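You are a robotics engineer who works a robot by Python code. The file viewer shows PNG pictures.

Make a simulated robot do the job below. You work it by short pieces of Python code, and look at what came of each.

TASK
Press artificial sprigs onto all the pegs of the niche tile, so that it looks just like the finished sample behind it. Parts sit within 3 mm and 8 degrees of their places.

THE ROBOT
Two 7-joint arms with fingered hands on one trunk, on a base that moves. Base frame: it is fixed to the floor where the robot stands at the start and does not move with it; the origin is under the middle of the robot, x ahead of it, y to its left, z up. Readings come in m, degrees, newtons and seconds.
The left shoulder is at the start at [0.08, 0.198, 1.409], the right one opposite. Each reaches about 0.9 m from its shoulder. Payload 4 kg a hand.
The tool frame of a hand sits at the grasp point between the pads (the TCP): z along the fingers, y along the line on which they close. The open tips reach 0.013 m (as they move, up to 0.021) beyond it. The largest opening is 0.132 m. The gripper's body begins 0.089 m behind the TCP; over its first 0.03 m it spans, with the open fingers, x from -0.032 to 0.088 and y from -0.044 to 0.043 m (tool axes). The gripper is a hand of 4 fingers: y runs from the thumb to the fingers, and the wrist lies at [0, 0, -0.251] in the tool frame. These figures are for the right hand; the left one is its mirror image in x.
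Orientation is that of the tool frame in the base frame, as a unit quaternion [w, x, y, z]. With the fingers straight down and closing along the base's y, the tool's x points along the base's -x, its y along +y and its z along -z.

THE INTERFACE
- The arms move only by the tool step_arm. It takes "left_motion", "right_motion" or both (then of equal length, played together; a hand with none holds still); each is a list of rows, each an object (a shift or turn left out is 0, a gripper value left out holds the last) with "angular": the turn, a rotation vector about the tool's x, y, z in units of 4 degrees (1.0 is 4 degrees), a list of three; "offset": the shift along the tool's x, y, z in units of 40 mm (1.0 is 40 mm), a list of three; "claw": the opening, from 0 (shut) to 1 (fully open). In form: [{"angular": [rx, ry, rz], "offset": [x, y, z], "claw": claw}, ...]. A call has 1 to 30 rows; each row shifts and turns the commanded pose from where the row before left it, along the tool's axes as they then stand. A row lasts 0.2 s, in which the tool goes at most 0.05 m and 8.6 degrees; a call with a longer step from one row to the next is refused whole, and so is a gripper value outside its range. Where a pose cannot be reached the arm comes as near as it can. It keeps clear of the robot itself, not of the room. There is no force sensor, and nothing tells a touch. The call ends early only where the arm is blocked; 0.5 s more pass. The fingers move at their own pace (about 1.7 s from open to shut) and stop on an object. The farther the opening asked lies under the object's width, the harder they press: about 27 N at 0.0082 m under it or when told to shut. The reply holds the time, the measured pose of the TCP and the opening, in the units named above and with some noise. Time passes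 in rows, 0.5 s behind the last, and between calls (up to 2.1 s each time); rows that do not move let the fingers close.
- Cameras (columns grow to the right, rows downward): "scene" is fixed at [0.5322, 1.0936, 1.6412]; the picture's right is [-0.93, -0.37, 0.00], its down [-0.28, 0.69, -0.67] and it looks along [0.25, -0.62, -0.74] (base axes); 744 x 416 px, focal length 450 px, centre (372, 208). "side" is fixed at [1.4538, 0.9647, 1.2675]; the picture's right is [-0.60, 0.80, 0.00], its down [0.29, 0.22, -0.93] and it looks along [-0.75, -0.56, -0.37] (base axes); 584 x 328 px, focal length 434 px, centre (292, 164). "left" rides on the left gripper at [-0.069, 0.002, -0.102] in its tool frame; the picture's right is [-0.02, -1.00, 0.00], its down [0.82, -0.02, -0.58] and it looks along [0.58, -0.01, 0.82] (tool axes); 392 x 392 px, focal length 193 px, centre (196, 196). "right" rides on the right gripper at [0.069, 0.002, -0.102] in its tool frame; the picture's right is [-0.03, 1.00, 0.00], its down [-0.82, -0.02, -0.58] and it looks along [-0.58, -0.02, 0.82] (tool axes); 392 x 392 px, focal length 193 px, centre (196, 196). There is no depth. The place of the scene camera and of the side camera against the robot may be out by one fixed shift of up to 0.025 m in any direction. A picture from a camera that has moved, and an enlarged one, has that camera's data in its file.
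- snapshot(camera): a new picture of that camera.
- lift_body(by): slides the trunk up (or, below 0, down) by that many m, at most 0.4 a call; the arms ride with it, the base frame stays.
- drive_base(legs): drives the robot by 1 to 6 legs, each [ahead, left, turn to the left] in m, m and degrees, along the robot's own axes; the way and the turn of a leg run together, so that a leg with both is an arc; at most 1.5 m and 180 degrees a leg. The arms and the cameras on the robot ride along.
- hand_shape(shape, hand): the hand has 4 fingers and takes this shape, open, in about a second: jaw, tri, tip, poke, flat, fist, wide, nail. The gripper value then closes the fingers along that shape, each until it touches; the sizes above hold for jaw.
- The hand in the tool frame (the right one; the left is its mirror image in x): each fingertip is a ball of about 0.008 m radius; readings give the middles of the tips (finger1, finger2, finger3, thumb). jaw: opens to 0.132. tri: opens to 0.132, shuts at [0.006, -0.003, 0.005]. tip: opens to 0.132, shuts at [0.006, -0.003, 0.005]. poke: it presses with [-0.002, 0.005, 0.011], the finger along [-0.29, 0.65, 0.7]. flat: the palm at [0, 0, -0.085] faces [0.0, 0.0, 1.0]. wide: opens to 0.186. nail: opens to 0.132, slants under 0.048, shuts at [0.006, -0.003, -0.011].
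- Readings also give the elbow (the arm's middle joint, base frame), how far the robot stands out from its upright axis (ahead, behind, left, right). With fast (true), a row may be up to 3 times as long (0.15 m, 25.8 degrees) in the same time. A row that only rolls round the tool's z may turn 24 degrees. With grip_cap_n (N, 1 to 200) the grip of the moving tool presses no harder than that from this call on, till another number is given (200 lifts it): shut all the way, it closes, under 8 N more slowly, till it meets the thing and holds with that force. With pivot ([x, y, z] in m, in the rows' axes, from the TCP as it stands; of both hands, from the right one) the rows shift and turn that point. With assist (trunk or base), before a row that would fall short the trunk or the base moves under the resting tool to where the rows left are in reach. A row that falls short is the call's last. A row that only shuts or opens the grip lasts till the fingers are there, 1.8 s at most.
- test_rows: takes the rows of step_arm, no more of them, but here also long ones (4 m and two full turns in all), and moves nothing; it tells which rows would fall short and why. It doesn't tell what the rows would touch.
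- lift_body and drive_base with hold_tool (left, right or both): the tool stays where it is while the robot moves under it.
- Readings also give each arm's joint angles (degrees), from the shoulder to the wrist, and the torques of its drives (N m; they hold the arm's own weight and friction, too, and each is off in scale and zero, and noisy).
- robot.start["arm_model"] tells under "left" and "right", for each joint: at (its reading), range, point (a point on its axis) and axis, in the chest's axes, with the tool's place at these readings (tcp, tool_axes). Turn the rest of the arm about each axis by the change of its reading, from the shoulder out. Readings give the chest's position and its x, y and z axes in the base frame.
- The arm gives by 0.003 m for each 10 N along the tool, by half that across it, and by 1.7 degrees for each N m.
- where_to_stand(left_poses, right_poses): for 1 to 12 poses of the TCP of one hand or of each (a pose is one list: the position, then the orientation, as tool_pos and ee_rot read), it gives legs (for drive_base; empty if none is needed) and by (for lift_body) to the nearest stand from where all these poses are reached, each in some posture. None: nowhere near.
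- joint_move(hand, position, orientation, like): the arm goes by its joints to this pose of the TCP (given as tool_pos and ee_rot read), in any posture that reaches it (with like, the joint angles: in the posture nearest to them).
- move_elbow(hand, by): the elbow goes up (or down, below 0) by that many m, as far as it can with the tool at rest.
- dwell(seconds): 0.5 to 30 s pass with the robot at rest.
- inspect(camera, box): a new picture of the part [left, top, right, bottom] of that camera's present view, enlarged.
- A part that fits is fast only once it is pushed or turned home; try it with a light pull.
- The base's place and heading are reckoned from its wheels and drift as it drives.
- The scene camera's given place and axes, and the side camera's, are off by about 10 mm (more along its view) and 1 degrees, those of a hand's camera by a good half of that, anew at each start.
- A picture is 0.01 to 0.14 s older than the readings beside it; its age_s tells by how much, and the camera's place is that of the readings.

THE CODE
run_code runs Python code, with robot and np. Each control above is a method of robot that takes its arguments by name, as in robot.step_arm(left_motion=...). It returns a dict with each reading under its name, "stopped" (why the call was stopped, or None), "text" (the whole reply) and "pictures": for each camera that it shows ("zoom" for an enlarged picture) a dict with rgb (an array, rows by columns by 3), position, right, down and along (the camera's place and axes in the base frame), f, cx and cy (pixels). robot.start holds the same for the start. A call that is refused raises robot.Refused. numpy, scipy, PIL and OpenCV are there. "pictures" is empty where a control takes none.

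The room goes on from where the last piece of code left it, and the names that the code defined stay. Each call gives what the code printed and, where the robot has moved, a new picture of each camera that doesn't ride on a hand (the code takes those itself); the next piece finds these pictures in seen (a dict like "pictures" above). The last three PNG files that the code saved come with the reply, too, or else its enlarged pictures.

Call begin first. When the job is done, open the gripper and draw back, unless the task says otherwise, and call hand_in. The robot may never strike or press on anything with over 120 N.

Request:
begin()

```text
The code runs in /workdir/runs/start0.
time: 0.0
left_tool_pos: [0.3709, 0.3778, 0.987]
left_ee_rot: [0.0, -0.001, 1.0, 0.0]
left_gripper_width: 0.1318
left_shape: jaw
left_fingertips: [[-0.018, 0.0743, 0.005], [0.0181, 0.0746, 0.0044], [0.0178, -0.0735, 0.0057], [-0.0183, -0.074, 0.0049]]
left_joint angles: [31.9, -41.6, 88.7, 57.9, 48.6, -132.5, 106.7]
left_joint torques: [-0.38, 6.46, 12.01, 6.17, 0.05, -0.02, 0.01]
left_elbow: [0.1111, 0.2177, 1.1936]
right_tool_pos: [0.524, -0.0262, 1.0566]
right_ee_rot: [-0.001, 0.0, 1.0, 0.001]
right_gripper_width: 0.1321
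right_shape: jaw
right_fingertips: [[0.0181, 0.0739, 0.0044], [-0.0178, 0.0737, 0.0048], [-0.0177, -0.0742, 0.0045], [0.0182, -0.0736, 0.0047]]
right_joint angles: [-21.1, 7.2, 55.8, 54.9, 106.5, 163.1, 37.7]
right_joint torques: [-0.18, 13.61, 13.16, 5.39, -0.13, 0.04, -0.09]
right_elbow: [0.2532, -0.1287, 1.1975]
trunk travel left (down, up): [-0.818, 0.022]
robot x, y, heading: [-0.0032, 0.0, 0.2]
stands out: [0.585, 0.275, 0.462, 0.284]
chest position: [0.0025, 0.0018, 1.4098]
chest axes: [[1.0, 0.0, -0.0019], [0.0, 1.0, -0.0008], [0.0019, 0.0008, 1.0]]
at 0 s; pictures: scene, side
```

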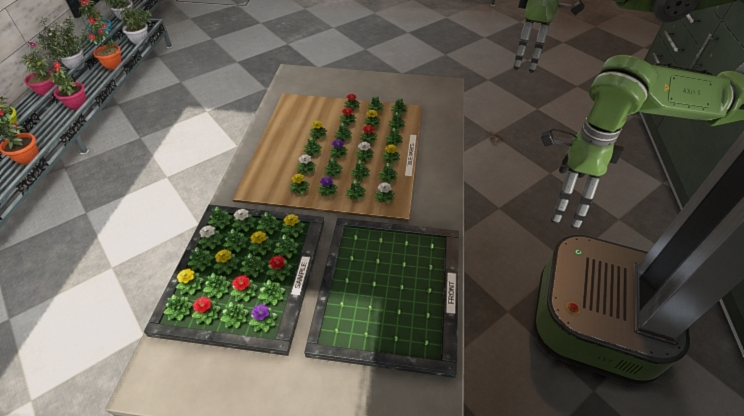

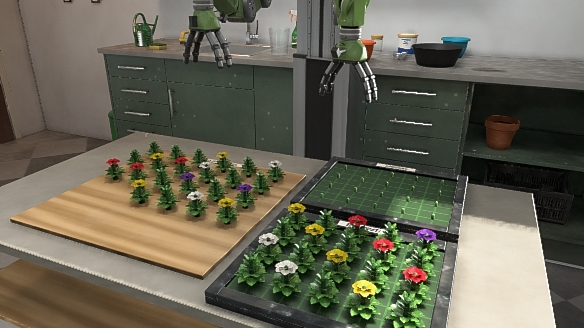

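```python
import json
print(robot.start.keys())
print(robot.start['text'])
print(robot.start['arm_model'])
for k,p in robot.start['pictures'].items():
    print(k,{a:b for a,b in p.items() if a!='rgb'})
r=robot.inspect(camera='scene',box=[135,190,335,365])
r=robot.inspect(camera='scene',box=[290,205,480,385])
r=robot.inspect(camera='scene',box=[270,80,430,225])
print(r['text'])
```

```text
dict_keys(['stopped', 'text', 'time', 'left_tool_pos', 'left_ee_rot', 'left_gripper_width', 'left_shape', 'left_fingertips', 'left_joint angles', 'left_joint torques', 'left_elbow', 'right_tool_pos', 'right_ee_rot', 'right_gripper_width', 'right_shape', 'right_fingertips', 'right_joint angles', 'right_joint torques', 'right_elbow', 'trunk travel left (down, up)', 'robot x, y, heading', 'stands out', 'chest position', 'chest axes', 'pictures', 'arm_model'])
time: 0.0
left_tool_pos: [0.3709, 0.3778, 0.987]
left_ee_rot: [0.0, -0.001, 1.0, 0.0]
left_gripper_width: 0.1318
left_shape: jaw
left_fingertips: [[-0.018, 0.0743, 0.005], [0.0181, 0.0746, 0.0044], [0.0178, -0.0735, 0.0057], [-0.0183, -0.074, 0.0049]]
left_joint angles: [31.9, -41.6, 88.7, 57.9, 48.6, -132.5, 106.7]
left_joint torques: [-0.38, 6.46, 12.01, 6.17, 0.05, -0.02, 0.01]
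left_elbow: [0.1111, 0.2177, 1.1936]
right_tool_pos: [0.524, -0.0262, 1.0566]
right_ee_rot: [-0.001, 0.0, 1.0, 0.001]
right_gripper_width: 0.1321
right_shape: jaw
right_fingertips: [[0.0181, 0.0739, 0.0044], [-0.0178, 0.0737, 0.0048], [-0.0177, -0.0742, 0.0045], [0.0182, -0.0736, 0.0047]]
right_joint angles: [-21.1, 7.2, 55.8, 54.9, 106.5, 163.1, 37.7]
right_joint torques: [-0.18, 13.61, 13.16, 5.39, -0.13, 0.04, -0.09]
right_elbow: [0.2532, -0.1287, 1.1975]
trunk travel left (down, up): [-0.818, 0.022]
robot x, y, heading: [-0.0032, 0.0, 0.2]
stands out: [0.585, 0.275, 0.462, 0.284]
chest position: [0.0025, 0.0018, 1.4098]
chest axes: [[1.0, 0.0, -0.0019], [0.0, 1.0, -0.0008], [0.0019, 0.0008, 1.0]]
{'left': {'at': [31.93, -41.56, 88.65, 57.86, 48.62, -132.49, 106.68], 'range': [[-107.0, 107.0], [-66.0, 124.0], [-26.0, 95.0], [2.0, 147.0], [-164.0, 164.0], [-164.0, 164.0], [-172.0, 172.0]], 'point': [[0.0772, 0.1963, 0.1005], [0.0774, 0.1964, 0.0004], [-0.0169, 0.1376, -0.1254], [0.1084, 0.2157, -0.2131], [0.1964, 0.2705, -0.2225], [0.3664, 0.3765, -0.1686], [0.3666, 0.3766, -0.2386]], 'axis': [[-0.0019, -0.0008, 1.0], [0.5289, -0.8487, 0.0003], [0.5289, -0.8487, 0.0003], [0.5289, -0.8487, 0.0003], [-0.8195, -0.5108, -0.26], [-0.2506, -0.8304, 0.4976], [-0.0031, -0.0022, 1.0]], 'slides': [False, False, False, False, False, False, False], 'tcp': [0.3672, 0.377, -0.4199], 'tool_axes': [[-1.0, 0.0007, -0.0031], [0.0007, 1.0, 0.0022], [0.0031, 0.0022, -1.0]]}, 'right': {'at': [-21.12, 7.19, 55.83, 54.89, 106.53, 163.09, 37.67], 'range': [[-107.0, 107.0], [-66.0, 124.0], [-26.0, 95.0], [2.0, 147.0], [-164.0, 164.0], [-164.0, 164.0], [-172.0, 172.0]], 'point': [[0.0772, -0.1987, 0.1002], [0.0774, -0.1986, 0.0001], [0.0973, -0.1909, -0.1665], [0.2522, -0.1311, -0.2102], [0.3484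, -0.0939, -0.1961], [0.5193, -0.0279, -0.0986], [0.5195, -0.0278, -0.1686]], 'axis': [[0.0019, 0.0008, -1.0], [0.3604, -0.9328, -0.0001], [0.3604, -0.9328, -0.0001], [0.3604, -0.9328, -0.0001], [0.8234, 0.3181, 0.4699], [0.6869, 0.5296, -0.4977], [0.0029, 0.0009, -1.0]], 'slides': [False, False, False, False, False, False, False], 'tcp': [0.52, -0.0277, -0.35], 'tool_axes': [[-1.0, 0.0001, -0.0029], [0.0001, 1.0, 0.0009], [0.0029, 0.0009, -1.0]]}}
scene {'position': array([0.5322, 1.0936, 1.6412]), 'right': array([-0.9282, -0.3721,  0.    ]), 'down': array([-0.277 ,  0.6911, -0.6676]), 'along': array([ 0.2484, -0.6196, -0.7445]), 'f': 449.9, 'cx': 372.0, 'cy': 208.0, 'age_s': 0.093}
right {'position': array([ 0.4543, -0.0227,  1.16  ]), 'right': array([ 0.0242,  0.9997, -0.0019]), 'down': array([ 0.8163, -0.0186,  0.5773]), 'along': array([ 0.5771, -0.0155, -0.8166]), 'f': 193.2, 'cx': 196.0, 'cy': 196.0, 'age_s': 0.047}
left {'position': array([0.4404, 0.379 , 1.0875]), 'right': array([ 2.450e-02, -9.997e-01, -1.000e-04]), 'down': array([-0.8159, -0.0201,  0.5779]), 'along': array([-0.5777, -0.0141, -0.8162]), 'f': 193.2, 'cx': 196.0, 'cy': 196.0, 'age_s': 0.034}
side {'position': array([1.4538, 0.9647, 1.2675]), 'right': array([-0.5984,  0.8012,  0.    ]), 'down': array([ 0.2947,  0.2201, -0.9299]), 'along': array([-0.7451, -0.5564, -0.3678]), 'f': 433.7, 'cx': 292.0, 'cy': 164.0, 'age_s': 0.093}
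2.87 times; it has an f, cx and cy of its own
at 0 s; pictures: 002_zoom.png, 003_zoom.png, 004_zoom.png
```

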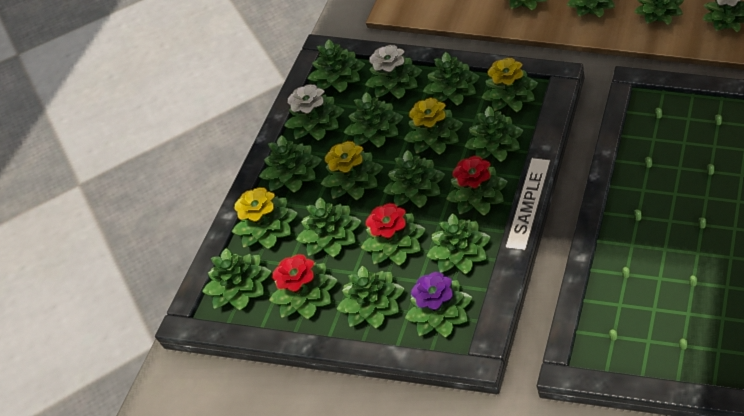

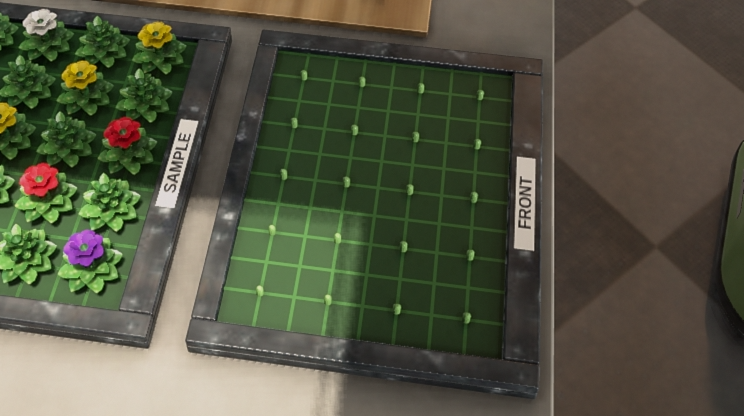

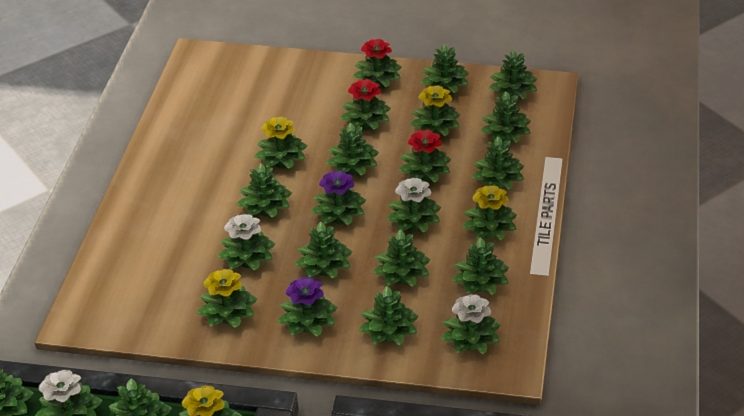

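```python
from PIL import Image
import cv2
def save(p,name,scale=1):
    im=Image.fromarray(p['rgb'] if isinstance(p,dict) else p)
    if scale!=1: im=im.resize((int(im.width*scale),int(im.height*scale)),Image.LANCZOS)
    im.save(name)
r=robot.inspect(camera='side',box=[90,135,290,235]); save(r['pictures']['zoom'],'a.png',1.6)
r=robot.inspect(camera='side',box=[215,190,445,328]); save(r['pictures']['zoom'],'b.png',1.6)
r=robot.inspect(camera='side',box=[160,165,260,230]); save(r['pictures']['zoom'],'c.png',1.6)
```

```text
at 0 s; pictures: a.png, b.png, c.png
```

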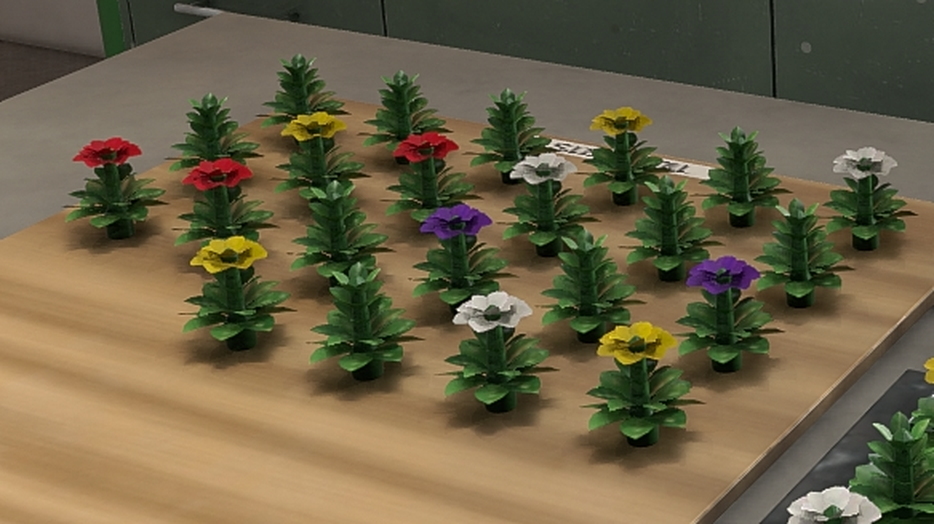

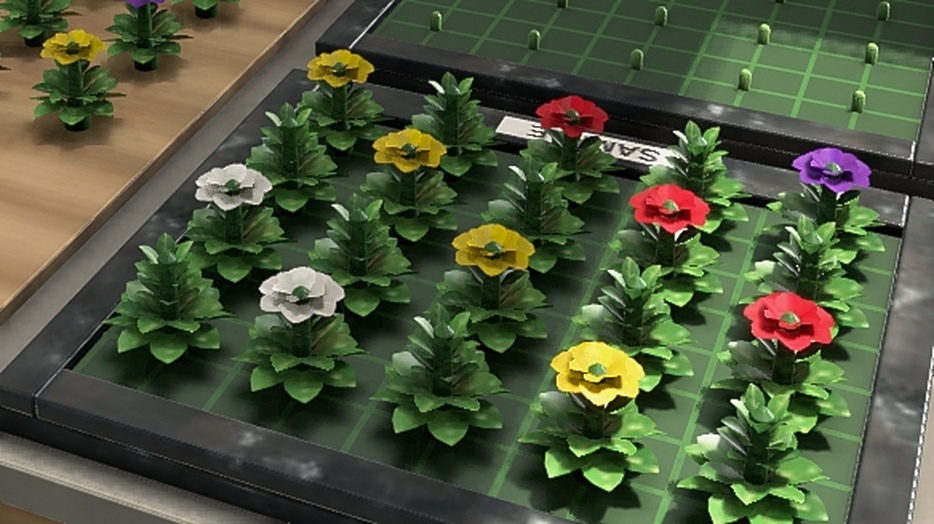

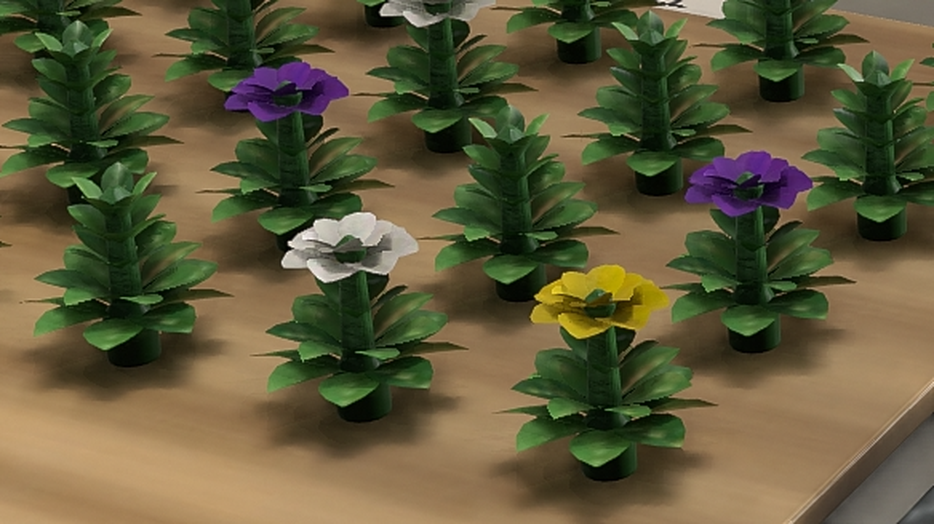

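```python
r=robot.snapshot(camera='left'); save(r['pictures']['left'],'a.png',2)
r=robot.snapshot(camera='right'); save(r['pictures']['right'],'b.png',2)
r=robot.inspect(camera='side',box=[360,180,460,236]); save(r['pictures']['zoom'],'c.png',1.6)
print(r['text'])
```

```text
5.84 times; it has an f, cx and cy of its own
at 0 s; pictures: a.png, b.png, c.png
```

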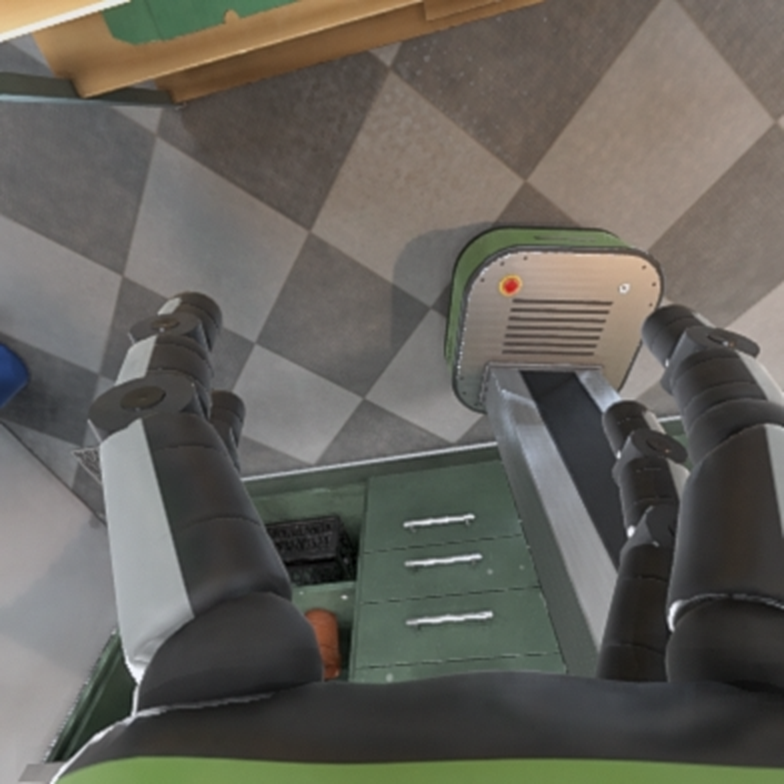

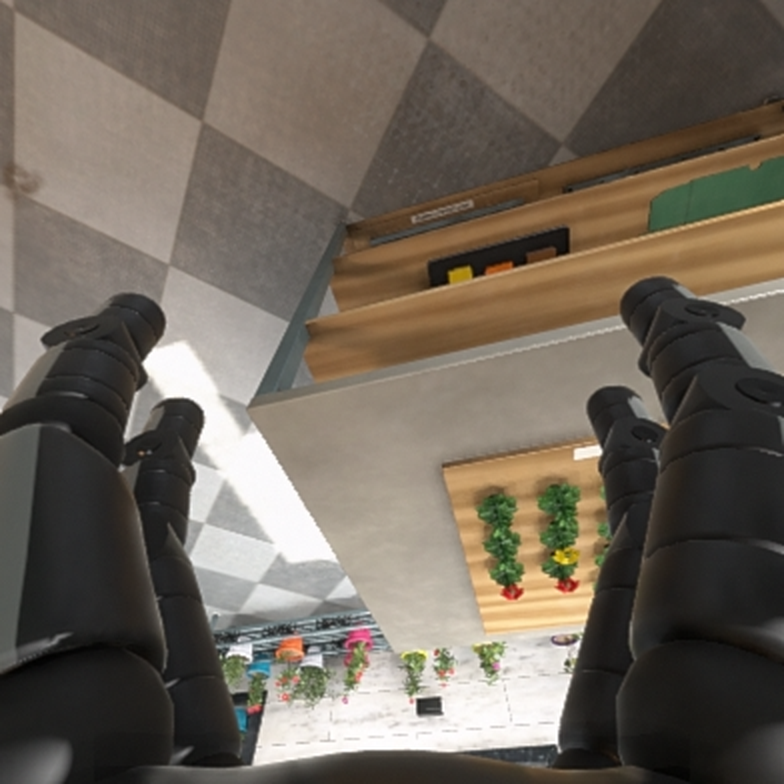

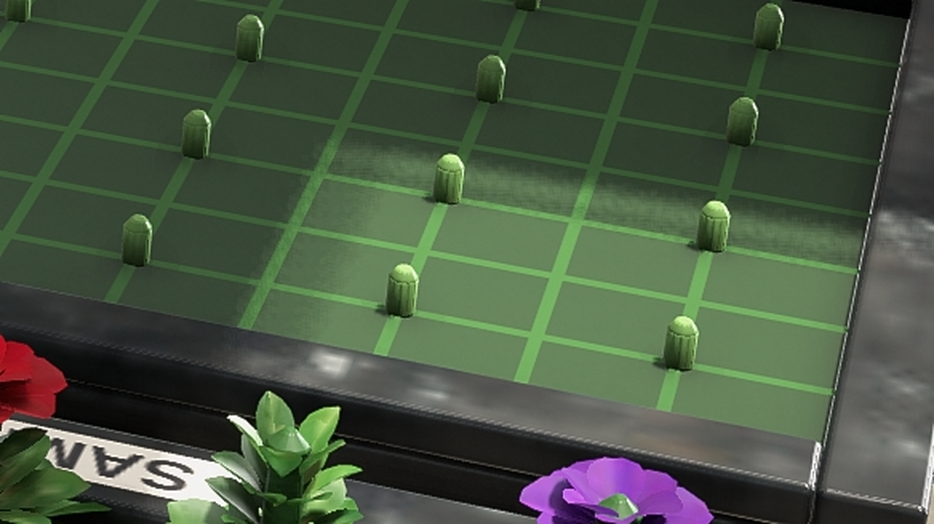

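```python
from scipy.spatial.transform import Rotation as Rot
np.set_printoptions(precision=4,suppress=True,linewidth=160)
def ray(p,u,v):
    d=np.array(p['along'])+np.array(p['right'])*(u-p['cx'])/p['f']+np.array(p['down'])*(v-p['cy'])/p['f']
    return np.array(p['position']),d/np.linalg.norm(d)
def proj(p,X):
    d=np.asarray(X)-np.array(p['position'])
    z=d@np.array(p['along'])
    return np.stack([p['cx']+p['f']*(d@np.array(p['right']))/z,p['cy']+p['f']*(d@np.array(p['down']))/z],-1)
def onz(p,u,v,z):
    o,d=ray(p,u,v); return o+d*(z-o[2])/d[2]
def tri(rays):
    A=np.zeros((3,3));b=np.zeros(3)
    for o,d in rays:
        M=np.eye(3)-np.outer(d,d);A+=M;b+=M@o
    X=np.linalg.solve(A,b)
    return X,[np.linalg.norm(np.cross(X-o,d)) for o,d in rays]
S=robot.start['pictures']['scene'];D=robot.start['pictures']['side']
pts={'board far right':((281,94),(11,219)),'board far left':((233,200),(203,276)),'board near left':((409,218),(307,175)),
'tile near left':((457,371),(467,177)),'tile far left':((305,352),(457,236)),'tile near right':((459,230),(331,157)),
'purple s':((261,313),(426,234)),'yellow s':((185,276),(364,287)),'white s':((241,214),(287,267)),'red b':((351,97),(113,161)),'yellow b':((297,178),(226,201)),'white b':((385,186),(275,163)),
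'table corner':((463,77),(137,132))}
for k,(a,b) in pts.items():
    print(k,*tri([ray(S,*a),ray(D,*b)]))
```

```text
board far right [1.2015 0.1424 0.8836] [np.float64(0.0025168141376539573), np.float64(0.0025168141376540254)]
board far left [1.1025 0.544  0.8735] [np.float64(0.006629907857916326), np.float64(0.006629907857916459)]
board near left [0.7006 0.4488 0.8764] [np.float64(0.004224171610791239), np.float64(0.004224171610791313)]
tile near left [0.5114 0.7509 0.8842] [np.float64(0.004922714493321415), np.float64(0.004922714493321299)]
tile far left [0.7703 0.8127 0.8787] [np.float64(0.0075057362301620065), np.float64(0.0075057362301620975)]
tile near right [0.5875 0.4442 0.8836] [np.float64(0.0063545239726286035), np.float64(0.006354523972628709)]
purple s [0.8653 0.7904 0.919 ] [np.float64(0.008546346979473214), np.float64(0.008546346979473183)]
yellow s [1.0402 0.7768 0.9209] [np.float64(0.008915032750559366), np.float64(0.0089150327505593)]
white s [1.0285 0.6225 0.9021] [np.float64(0.01788173057577613), np.float64(0.017881730575776137)]
red b [0.9815 0.1299 0.9234] [np.float64(0.004448634039306668), np.float64(0.004448634039306729)]
yellow b [0.9705 0.4636 0.9203] [np.float64(0.006444945266615794), np.float64(0.0064449452666158185)]
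white b [0.7726 0.414  0.9197] [np.float64(0.0048582983461855425), np.float64(0.004858298346185695)]
table corner [ 0.7299 -0.1582  0.8747] [np.float64(0.0017165469689473859), np.float64(0.0017165469689469535)]
at 0 s; pictures: none, as the robot has not moved
```

```python
def q2R(q): return Rot.from_quat([q[1],q[2],q[3],q[0]]).as_matrix()
def R2q(R):
    q=Rot.from_matrix(R).as_quat(); return [float(q[3]),float(q[0]),float(q[1]),float(q[2])]
last=robot.start
def upd(r):
    global last
    if 'right_tool_pos' in r: last=r
    return r
def pose(h,r=None):
    r=r or last
    return np.array(r[h+'_tool_pos']),q2R(r[h+'_ee_rot'])
r=upd(robot.step_arm(left_motion=[{'offset':[0,0,-0.75]}]*3))
print(r['text'])
for sh in ['tip','tri','nail']:
    r=upd(robot.hand_shape(shape=sh,hand='right'))
    print(sh,'open',r['right_gripper_width'],r['right_fingertips'])
    ims=[]
    for c in [0.35,0.07]:
        r=upd(robot.step_arm(right_motion=[{'claw':c}]))
        print(sh,c,r['right_gripper_width'],r['right_fingertips'],r['time'])
        ims.append(r['pictures']['right']['rgb'] if 'right' in r['pictures'] else robot.snapshot(camera='right')['pictures']['right']['rgb'])
        z=robot.inspect(camera='side',box=[160,0,260,100])['pictures']['zoom']['rgb']
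        ims.append(cv2.resize(z,(392,392)))
    save(np.hstack(ims),sh+'.png')
print(r['pictures'].keys())
```

```text
time: 1.2
left_tool_pos: [0.3712, 0.379, 1.0744]
left_ee_rot: [-0.001, -0.001, 1.0, 0.0]
left_gripper_width: 0.1318
left_shape: jaw
left_fingertips: [[-0.018, 0.0743, 0.005], [0.0181, 0.0746, 0.0044], [0.0178, -0.0735, 0.0057], [-0.0183, -0.074, 0.0049]]
left_joint angles: [31.9, -39.6, 96.3, 60.9, 72.3, -161.9, 130.3]
left_joint torques: [-0.28, 6.9, 12.47, 5.7, 0.02, 0.09, -0.04]
left_elbow: [0.1249, 0.2272, 1.2179]
right_tool_pos: [0.5242, -0.0264, 1.0567]
right_ee_rot: [-0.002, 0.0, 1.0, 0.0]
right_gripper_width: 0.1321
right_shape: jaw
right_fingertips: [[0.0181, 0.0739, 0.0044], [-0.0178, 0.0737, 0.0048], [-0.0177, -0.0742, 0.0045], [0.0182, -0.0736, 0.0047]]
right_joint angles: [-21.1, 7.2, 55.7, 54.9, 106.6, 163.0, 37.7]
right_joint torques: [0.41, 13.06, 13.83, 5.15, -0.08, 0.09, -0.09]
right_elbow: [0.2556, -0.1302, 1.1992]
left joints allow a turn about the tool's z of: [300.0, -40.0]
trunk travel left (down, up): [-0.818, 0.022]
robot x, y, heading: [-0.0032, 0.0, 0.2]
stands out: [0.585, 0.275, 0.462, 0.284]
chest position: [0.0024, 0.0014, 1.4092]
chest axes: [[1.0, 0.0, -0.002], [0.0, 1.0, -0.0009], [0.002, 0.0009, 1.0]]
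tip open 0.1321 [[0.0181, 0.0739, 0.0044], [-0.0178, 0.0737, 0.0048], [-0.0177, -0.0742, 0.0045], [0.0182, -0.0736, 0.0047]]
tip 0.35 0.0456 [[0.0189, 0.0307, 0.0046], [-0.0185, 0.0313, 0.0052], [-0.0179, -0.0313, 0.0046], [0.0184, -0.0307, 0.0058]] 5.0
tip 0.07 0.0085 [[0.0185, 0.0092, 0.0043], [-0.0184, 0.0086, 0.004], [-0.0184, -0.0092, 0.004], [0.018, -0.0103, 0.0039]] 6.5
tri open 0.1234 [[0.0176, 0.0729, 0.0061], [-0.0182, 0.0731, 0.0068], [-0.0178, -0.0725, 0.0059], [0.0172, -0.0734, 0.0053]]
tri 0.35 0.0452 [[0.0187, 0.0317, 0.0044], [-0.0177, 0.0302, 0.0051], [-0.0172, -0.0298, 0.0054], [0.0185, -0.0316, 0.0047]] 9.6
tri 0.07 0.0099 [[0.0181, 0.0106, 0.0043], [-0.0185, 0.0105, 0.0039], [-0.0181, -0.0109, 0.0039], [0.0177, -0.0105, 0.0044]] 10.9
nail open 0.1229 [[0.0179, 0.072, 0.0062], [-0.0181, 0.0718, 0.006], [-0.0185, -0.072, 0.0061], [0.0186, -0.0728, 0.0058]]
nail 0.35 0.0476 [[0.0187, 0.0305, -0.0118], [-0.0176, 0.0314, -0.0114], [-0.0179, -0.0312, -0.0109], [0.0172, -0.0316, -0.01]] 14.1
nail 0.07 0.0075 [[0.0177, 0.0109, -0.0106], [-0.0175, 0.0109, -0.0116], [-0.0176, -0.0104, -0.0112], [0.0185, -0.0124, -0.0107]] 15.8
dict_keys([])
at 16 s; pictures: scene, side, tip.png, tri.png, nail.png
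```

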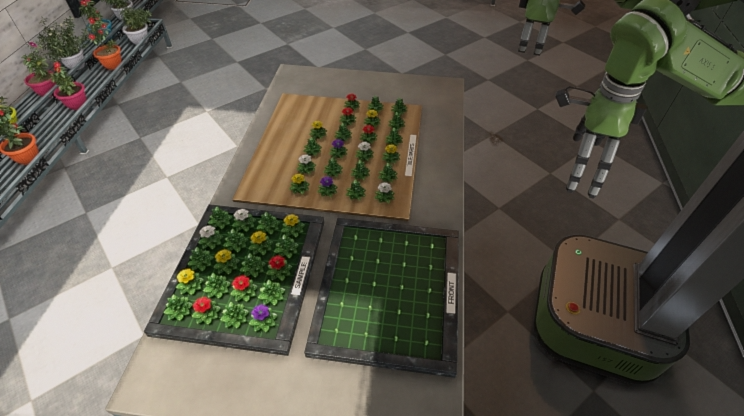

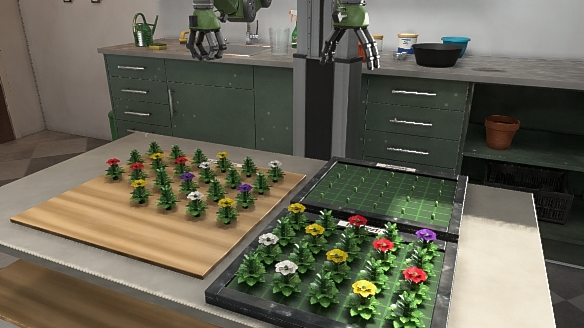

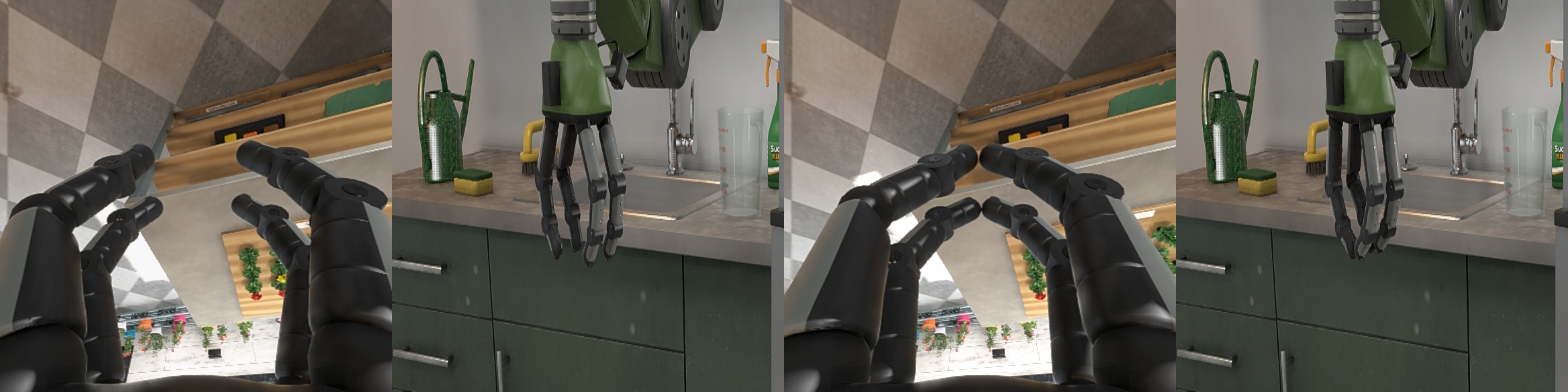

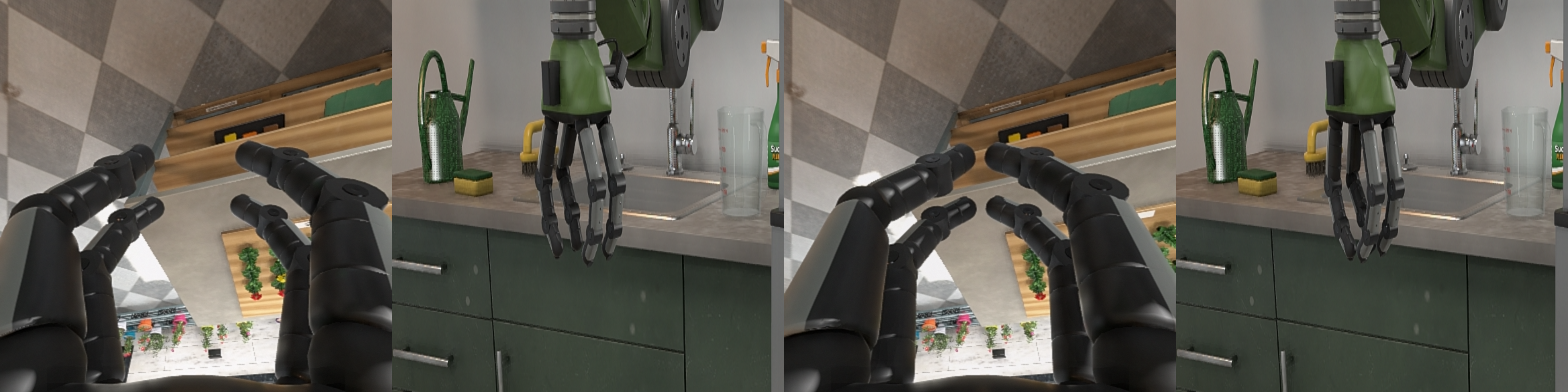

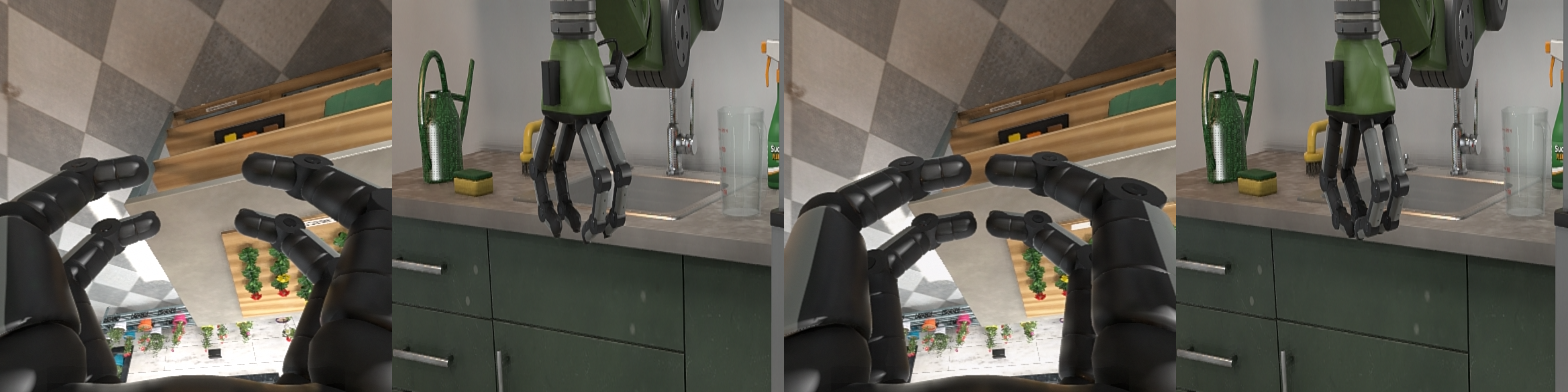

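```python
r=upd(robot.hand_shape(shape='tip',hand='right'))
Z=robot.inspect(camera='scene',box=[290,205,480,385])['pictures']['zoom']
pp=[[(304,75),(362,82),(421,88),(480,95)],[(294,123),(354,130),(416,137),(477,144)],[(283,175),(346,182),(410,190),(475,198)],[(271,230),(337,238),(404,247),(471,256)],[(259,291),(328,300),(397,309),(467,318)]]
P=np.array([[onz(Z,u,v,0.882) for u,v in row] for row in pp])
print(P[:,:,:2].reshape(5,8))
dl=(P[-1]-P[0]).mean(0)/4; da=(P[:,0]-P[:,-1]).mean(0)/3
print(dl,np.linalg.norm(dl),np.degrees(np.arctan2(-dl[0],dl[1])),da,np.linalg.norm(da),np.degrees(np.arctan2(da[1],da[0])))
Z=robot.inspect(camera='scene',box=[270,80,430,225])['pictures']['zoom']
tops=[(376,47),(447,50),(516,55),(364,89),(435,95),(508,97),(278,127),(352,131),(425,140),(501,143),(262,172),(336,182),(413,188),(491,196),(242,226),(323,231),(402,237),(482,245),(222,281),(304,290),(388,296),(471,307)]
B=np.array([onz(Z,u,v,0.918) for u,v in tops])
th=np.radians(14);ea=np.array([np.cos(th),np.sin(th),0]);el=np.array([-np.sin(th),np.cos(th),0])
print(np.c_[B@ea,B@el])
print(np.c_[P.reshape(-1,3)@ea,P.reshape(-1,3)@el])
for uv in [(552,395),(545,370),(537,320),(560,245)]:
    for z in [0.05,0.25]:
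        X=onz(S,*uv,z);print(uv,z,X)
```

```text
[[0.7867 0.5535 0.7338 0.5412 0.6811 0.5275 0.6286 0.5151]
 [0.7735 0.6067 0.7211 0.5939 0.6676 0.5805 0.6155 0.5676]
 [0.7605 0.6601 0.7078 0.6465 0.6545 0.6337 0.6011 0.6207]
 [0.748  0.7123 0.6949 0.6989 0.6412 0.6862 0.5883 0.6737]
 [0.7343 0.7651 0.681  0.7519 0.6283 0.7389 0.5756 0.7257]]
[-0.0132  0.0528  0.    ] 0.05439799620533726 14.030375356202123 [ 0.0529  0.013  -0.    ] 0.054492557770103665 13.792333574037997
[[ 0.983  -0.1146]
 [ 0.9142 -0.119 ]
 [ 0.8475 -0.1198]
 [ 0.9828 -0.0463]
 [ 0.9159 -0.0461]
 [ 0.8485 -0.0523]
 [ 1.0498  0.0207]
 [ 0.9826  0.0172]
 [ 0.9156  0.0211]
 [ 0.8479  0.016 ]
 [ 1.0499  0.0844]
 [ 0.9836  0.0888]
 [ 0.9165  0.0876]
 [ 0.849   0.0889]
 [ 1.0507  0.1552]
 [ 0.9825  0.1521]
 [ 0.9164  0.1504]
 [ 0.8497  0.151 ]
 [ 1.0511  0.2215]
 [ 0.984   0.2225]
 [ 0.9168  0.2201]
 [ 0.8502  0.2232]]
[[0.8972 0.3468]
 [0.843  0.3476]
 [0.7885 0.3471]
 [0.7345 0.3477]
 [0.8973 0.4016]
 [0.8433 0.4018]
 [0.7882 0.4018]
 [0.7345 0.4019]
 [0.8976 0.4565]
 [0.8432 0.4561]
 [0.7884 0.4565]
 [0.7334 0.4568]
 [0.8981 0.5102]
 [0.8433 0.51  ]
 [0.7882 0.5107]
 [0.7338 0.5114]
 [0.8976 0.5647]
 [0.8427 0.5648]
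 [0.7884 0.5649]
 [0.734  0.5649]]
(552, 395) 0.05 [0.1615 0.3444 0.05  ]
(552, 395) 0.25 [0.2081 0.4385 0.25  ]
(545, 370) 0.05 [0.1957 0.2634 0.05  ]
(545, 370) 0.25 [0.238  0.3678 0.25  ]
(537, 320) 0.05 [0.2509 0.0732 0.05  ]
(537, 320) 0.25 [0.2863 0.2014 0.25  ]
(560, 245) 0.05 [ 0.2092 -0.3361  0.05  ]
(560, 245) 0.25 [ 0.2498 -0.1564  0.25  ]
at 17 s; pictures: scene, side, 035_zoom.png, 036_zoom.png
```

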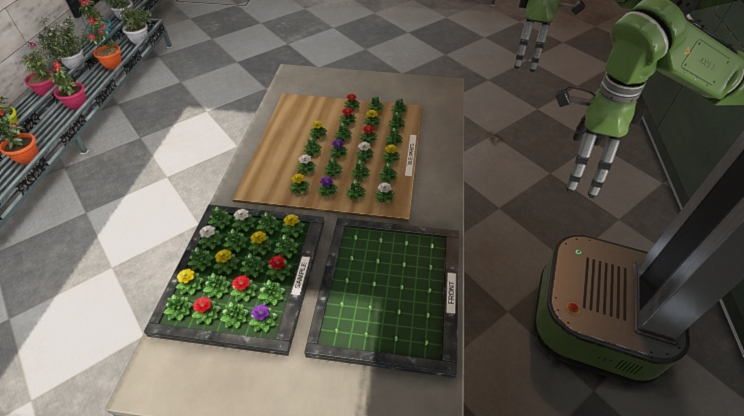

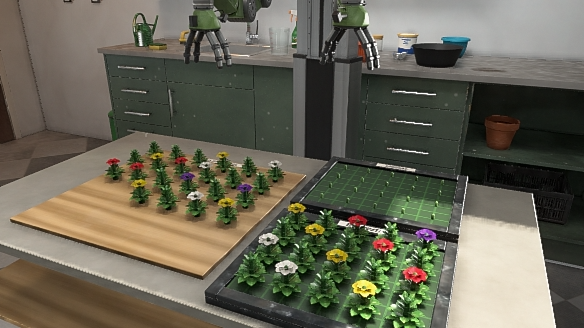

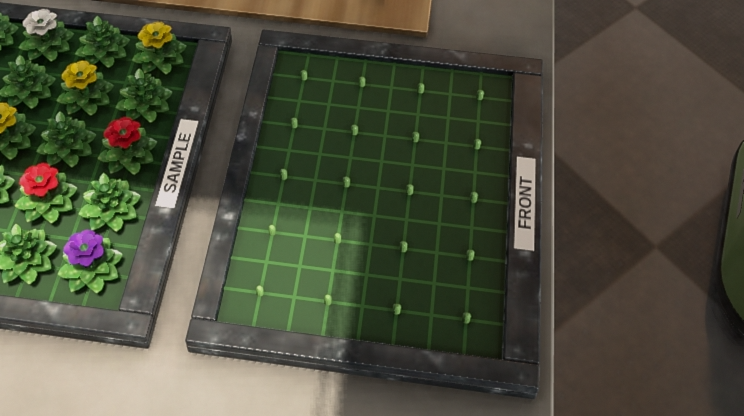

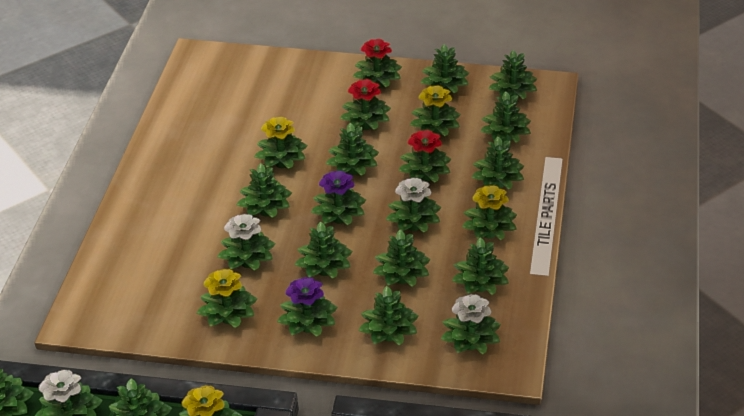

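```python
Pr=robot.start['pictures']['right']
for uv,z in [((174,105),0.0),((172,113),0.1),((166,128),0.35),((153,160),0.6),((125,202),0.87),((391,50),0.1)]:
    X=onz(Pr,*uv,z);print(uv,z,X@ea,X@el)
r=upd(robot.drive_base(legs=[[0.10,0.0,0],[0,0,13.8],[0,0.39,0],[0.12,0,0]]))
print(r['text'])
x,y,hd=r['robot x, y, heading'];print(np.array([x,y,0])@ea,np.array([x,y,0])@el)
```

```text
(174, 105) 0.0 0.6005740182348833 -0.3055897921391163
(172, 113) 0.1 0.6194632462292052 -0.3130137929743265
(166, 128) 0.35 0.6242603094581781 -0.31348177987744974
(153, 160) 0.6 0.647738224624383 -0.3314278029551268
(125, 202) 0.87 0.6109035205729955 -0.31933466076615363
(391, 50) 0.1 0.6286493469235114 0.6970870929699592
time: 22.8
left_tool_pos: [0.3919, 0.8597, 1.074]
left_ee_rot: [-0.002, -0.118, 0.993, 0.0]
left_gripper_width: 0.1318
left_shape: jaw
left_fingertips: [[-0.018, 0.0743, 0.005], [0.0181, 0.0746, 0.0044], [0.0178, -0.0735, 0.0057], [-0.0183, -0.074, 0.0049]]
left_joint angles: [31.9, -39.7, 96.4, 60.9, 72.3, -161.8, 130.3]
left_joint torques: [0.1, 6.9, 12.44, 6.15, 0.11, -0.11, -0.02]
left_elbow: [0.1903, 0.6535, 1.2181]
right_tool_pos: [0.6349, 0.5024, 1.0552]
right_ee_rot: [-0.002, -0.118, 0.993, -0.001]
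right_gripper_width: 0.132
right_shape: tip
right_fingertips: [[0.0184, 0.0736, 0.0052], [-0.018, 0.0734, 0.0048], [-0.0169, -0.0732, 0.0046], [0.0184, -0.074, 0.0047]]
right_joint angles: [-21.1, 6.7, 56.4, 54.8, 106.3, 163.3, 37.4]
right_joint torques: [-0.33, 13.29, 13.39, 6.02, -0.04, 0.12, -0.1]
right_elbow: [0.3977, 0.3366, 1.1978]
trunk travel left (down, up): [-0.819, 0.021]
robot x, y, heading: [0.1197, 0.4052, 13.6]
stands out: [0.586, 0.275, 0.462, 0.284]
chest position: [0.1244, 0.408, 1.4096]
chest axes: [[0.972, 0.2347, -0.0039], [-0.2347, 0.9721, -0.0008], [0.0036, 0.0017, 1.0]]
0.21417115053222213 0.36420577738375354
at 23 s; pictures: scene, side
```

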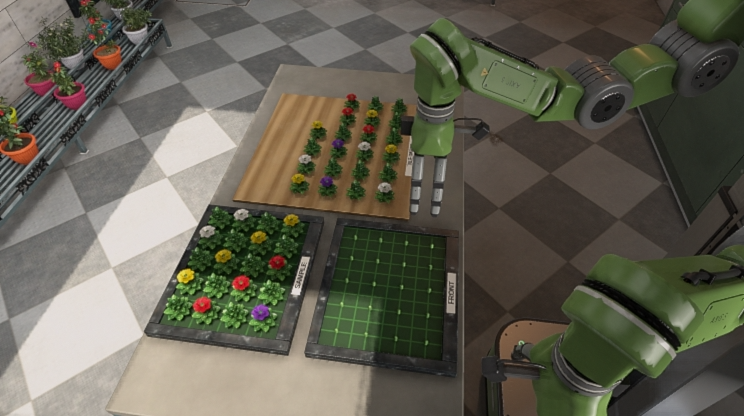

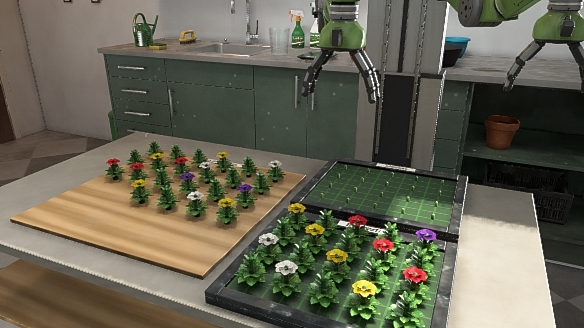

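```python
ez=np.array([0,0,1.])
def Rt(tilt=0,yaw=0,roll=0):
    a=Rot.from_euler('z',yaw,degrees=True).apply(ea); l=np.cross(ez,a)
    t=np.radians(tilt); z=-np.cos(t)*ez+np.sin(t)*a
    R=np.c_[np.cross(l,z),l,z]
    return R@Rot.from_euler('x',roll,degrees=True).as_matrix()
def W(a,l,z): return a*ea+l*el+z*ez
def T(X): X=np.asarray(X); return np.stack([X@ea,X@el,X@ez],-1)
def mkrows(p0,R0,p1,R1,step=0.03,astep=6,claw=None):
    rv=Rot.from_matrix(R0.T@R1).as_rotvec()
    n=max(1,int(np.ceil(np.linalg.norm(p1-p0)/step-1e-6)),int(np.ceil(np.degrees(np.linalg.norm(rv))/astep-1e-6)))
    rows=[];R=R0
    for i in range(n):
        row={'offset':[float(v) for v in R.T@(p1-p0)/n/0.04],'angular':[float(v) for v in np.degrees(rv)/n/4]}
        if claw is not None: row['claw']=float(claw)
        rows.append(row); R=R@Rot.from_rotvec(rv/n).as_matrix()
    return rows
def play(h,rows,**kw):
    for i in range(0,len(rows),30):
        r=upd(robot.step_arm(**{h+'_motion':rows[i:i+30]},**kw))
        if r['stopped']: print('STOPPED',r['stopped']); break
    return r
def move(h,p1,R1=None,step=0.03,astep=6,claw=None,**kw):
    p0,R0=pose(h)
    if R1 is None: R1=R0
    r=play(h,mkrows(p0,R0,np.asarray(p1,float),R1,step,astep,claw),**kw)
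    p,R=pose(h)
    e=(p-p1)*1000; ae=np.degrees(np.linalg.norm(Rot.from_matrix(R1.T@R).as_rotvec()))
    if np.linalg.norm(e)>3 or ae>1.5: print('move err',T(e),ae)
    return r
AM=robot.start['arm_model']
def fk(h,q,r=None):
    r=r or last; m=AM[h]; Rm=np.eye(3); t=np.zeros(3); pts=[]
    for i in range(7):
        ax=np.array(m['axis'][i]);ax/=np.linalg.norm(ax);pt=np.array(m['point'][i])
        pts.append(Rm@pt+t)
        Ri=Rot.from_rotvec(ax*np.radians(q[i]-m['at'][i])).as_matrix()
        t=t+Rm@(pt-Ri@pt); Rm=Rm@Ri
    C=np.array(r['chest axes']).T; c=np.array(r['chest position'])
    return c+C@(Rm@np.array(m['tcp'])+t), C@Rm@np.array(m['tool_axes']).T, [c+C@p for p in pts]
print(fk('right',last['right_joint angles'])[:2],pose('right'))
r=upd(robot.lift_body(by=-0.0001)) if False else None
shots=[]
def shot(h='right',box=None):
    r=robot.snapshot(camera=h) if box is None else robot.inspect(camera=h,box=box)
    p=r['pictures'][h if box is None else 'zoom']
    p['tool']=pose(h,r) if h+'_tool_pos' in r else pose(h)
    return p
r=robot.snapshot(camera='right');print(r.keys());print(r['text'])
p=shot();shots.append(p);save(p,'a.png',2)
r=move('right',W(0.72,0.40,1.06),Rt(0));print(T(pose('right')[0]),r['right_joint angles'])
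p=shot();shots.append(p);save(p,'b.png',2)
```

```text
(array([0.6339, 0.5014, 1.0576]), array([[-0.9719, -0.2352, -0.0016],
       [-0.2352,  0.972 , -0.0012],
       [ 0.0018, -0.0008, -1.    ]])) (array([0.6349, 0.5024, 1.0552]), array([[-0.9721, -0.2344, -0.0037],
       [-0.2343,  0.9721, -0.0025],
       [ 0.0042, -0.0015, -1.    ]]))
dict_keys(['stopped', 'text', 'taken', 'pictures'])
taken
move err [-0.0186 -0.7189  3.    ] 0.11683865971924332
[0.72   0.3993 1.063 ] [-29.1, 9.3, 55.3, 51.7, 112.0, 157.1, 50.7]
at 24 s; pictures: scene, side, a.png, b.png
```

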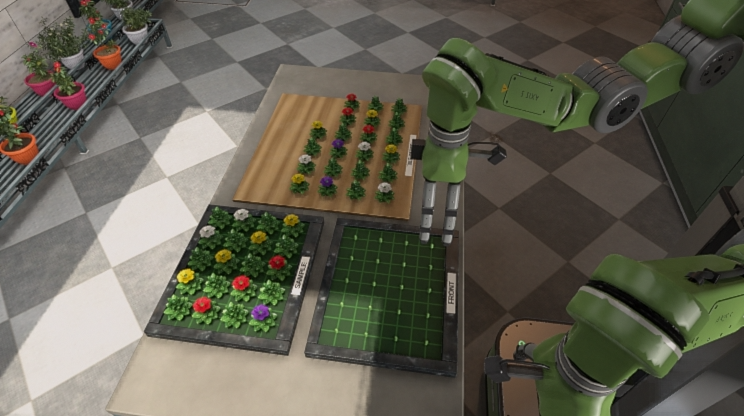

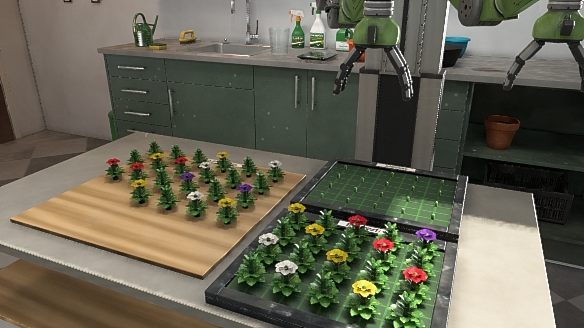

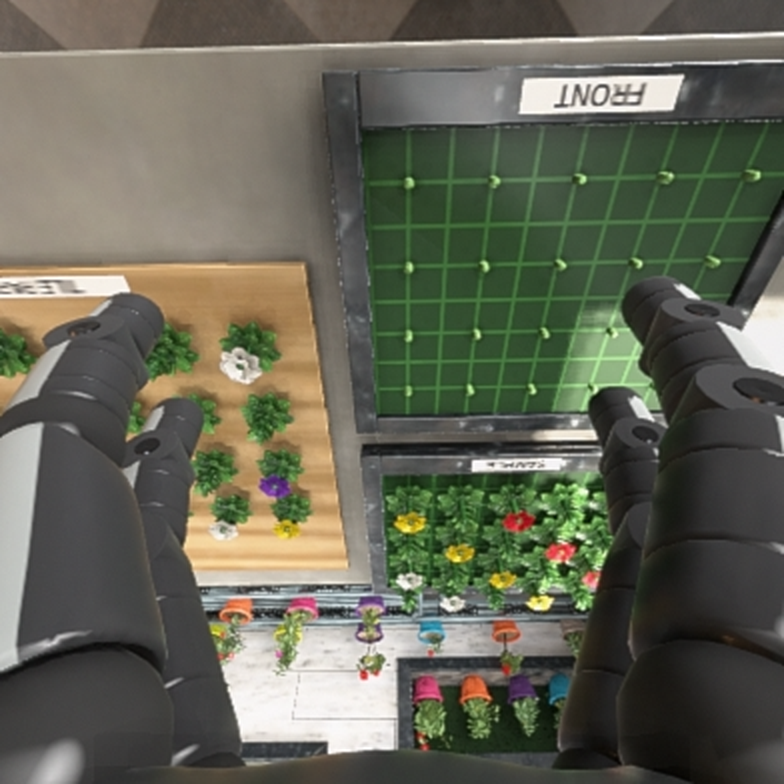

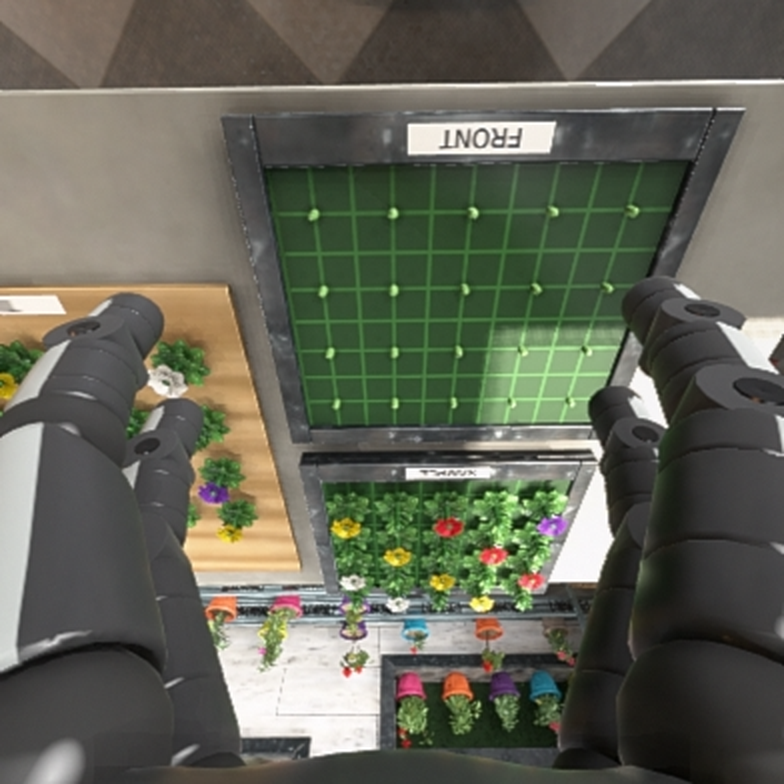

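```python
A_,B_=shots[0],shots[1]
for a,b in [((409,183),(314,214)),((494,181),(392,213)),((580,179),(473,212)),((752,176),(632,211)),((408,390),(336,404)),((324,72),(221,115)),((305,263),(229,285)),((240,365),(167,381))]:
    X,e=tri([ray(A_,a[0]/2,a[1]/2),ray(B_,b[0]/2,b[1]/2)]);print(T(X),np.array(e))
for z in [0.84,0.85,0.86]:
    print(z,[T(onz(B_,u/2,v/2,z)) for u,v in [(314,214),(632,211),(336,404),(400,85)]])
print(last['text'])
```

```text
[0.7031 0.3465 0.8756] [0.0005 0.0005]
[0.7031 0.4006 0.8801] [0.0004 0.0004]
[0.7041 0.4561 0.8782] [0.0005 0.0005]
[0.7056 0.5633 0.881 ] [0.0005 0.0005]
[0.8664 0.3443 0.8772] [0.0008 0.0008]
[0.6461 0.2994 0.8805] [0.0006 0.0006]
[0.7576 0.2664 0.858 ] [0.0008 0.0008]
[0.822  0.2126 0.9005] [0.0006 0.0006]
0.84 [array([0.7101, 0.3399, 0.84  ]), array([0.714 , 0.5868, 0.84  ]), array([0.8953, 0.337 , 0.84  ]), array([0.6329, 0.4078, 0.84  ])]
0.85 [array([0.7083, 0.3418, 0.85  ]), array([0.7121, 0.5811, 0.85  ]), array([0.8878, 0.339 , 0.85  ]), array([0.6335, 0.4076, 0.85  ])]
0.86 [array([0.7064, 0.3437, 0.86  ]), array([0.7101, 0.5754, 0.86  ]), array([0.8803, 0.3409, 0.86  ]), array([0.6341, 0.4074, 0.86  ])]
time: 24.0
left_tool_pos: [0.3914, 0.86, 1.0746]
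left_ee_rot: [-0.001, -0.118, 0.993, 0.0]
left_gripper_width: 0.1318
left_shape: jaw
left_fingertips: [[-0.018, 0.0743, 0.005], [0.0181, 0.0746, 0.0044], [0.0178, -0.0735, 0.0057], [-0.0183, -0.074, 0.0049]]
left_joint angles: [31.9, -38.8, 93.6, 62.5, 71.3, -160.8, 129.4]
left_joint torques: [-0.51, 7.21, 12.21, 5.75, 0.04, -0.1, 0.01]
left_elbow: [0.186, 0.6519, 1.2156]
right_tool_pos: [0.602, 0.5616, 1.063]
right_ee_rot: [0.0, -0.122, 0.992, 0.001]
right_gripper_width: 0.132
right_shape: tip
right_fingertips: [[0.0184, 0.0736, 0.0052], [-0.018, 0.0734, 0.0048], [-0.0169, -0.0732, 0.0046], [0.0184, -0.074, 0.0047]]
right_joint angles: [-29.1, 9.3, 55.3, 51.7, 112.0, 157.1, 50.7]
right_joint torques: [0.37, 13.18, 13.76, 6.26, 0.0, 0.13, -0.04]
right_elbow: [0.3852, 0.3614, 1.2142]
right joints allow a turn about the tool's z of: [120.0, -240.0]
trunk travel left (down, up): [-0.819, 0.021]
robot x, y, heading: [0.1194, 0.4051, 13.6]
stands out: [0.566, 0.275, 0.462, 0.289]
chest position: [0.1212, 0.4078, 1.4187]
chest axes: [[0.9721, 0.2348, -0.0021], [-0.2348, 0.9721, -0.0009], [0.0018, 0.0014, 1.0]]
at 24 s; pictures: none, as the robot has not moved
```

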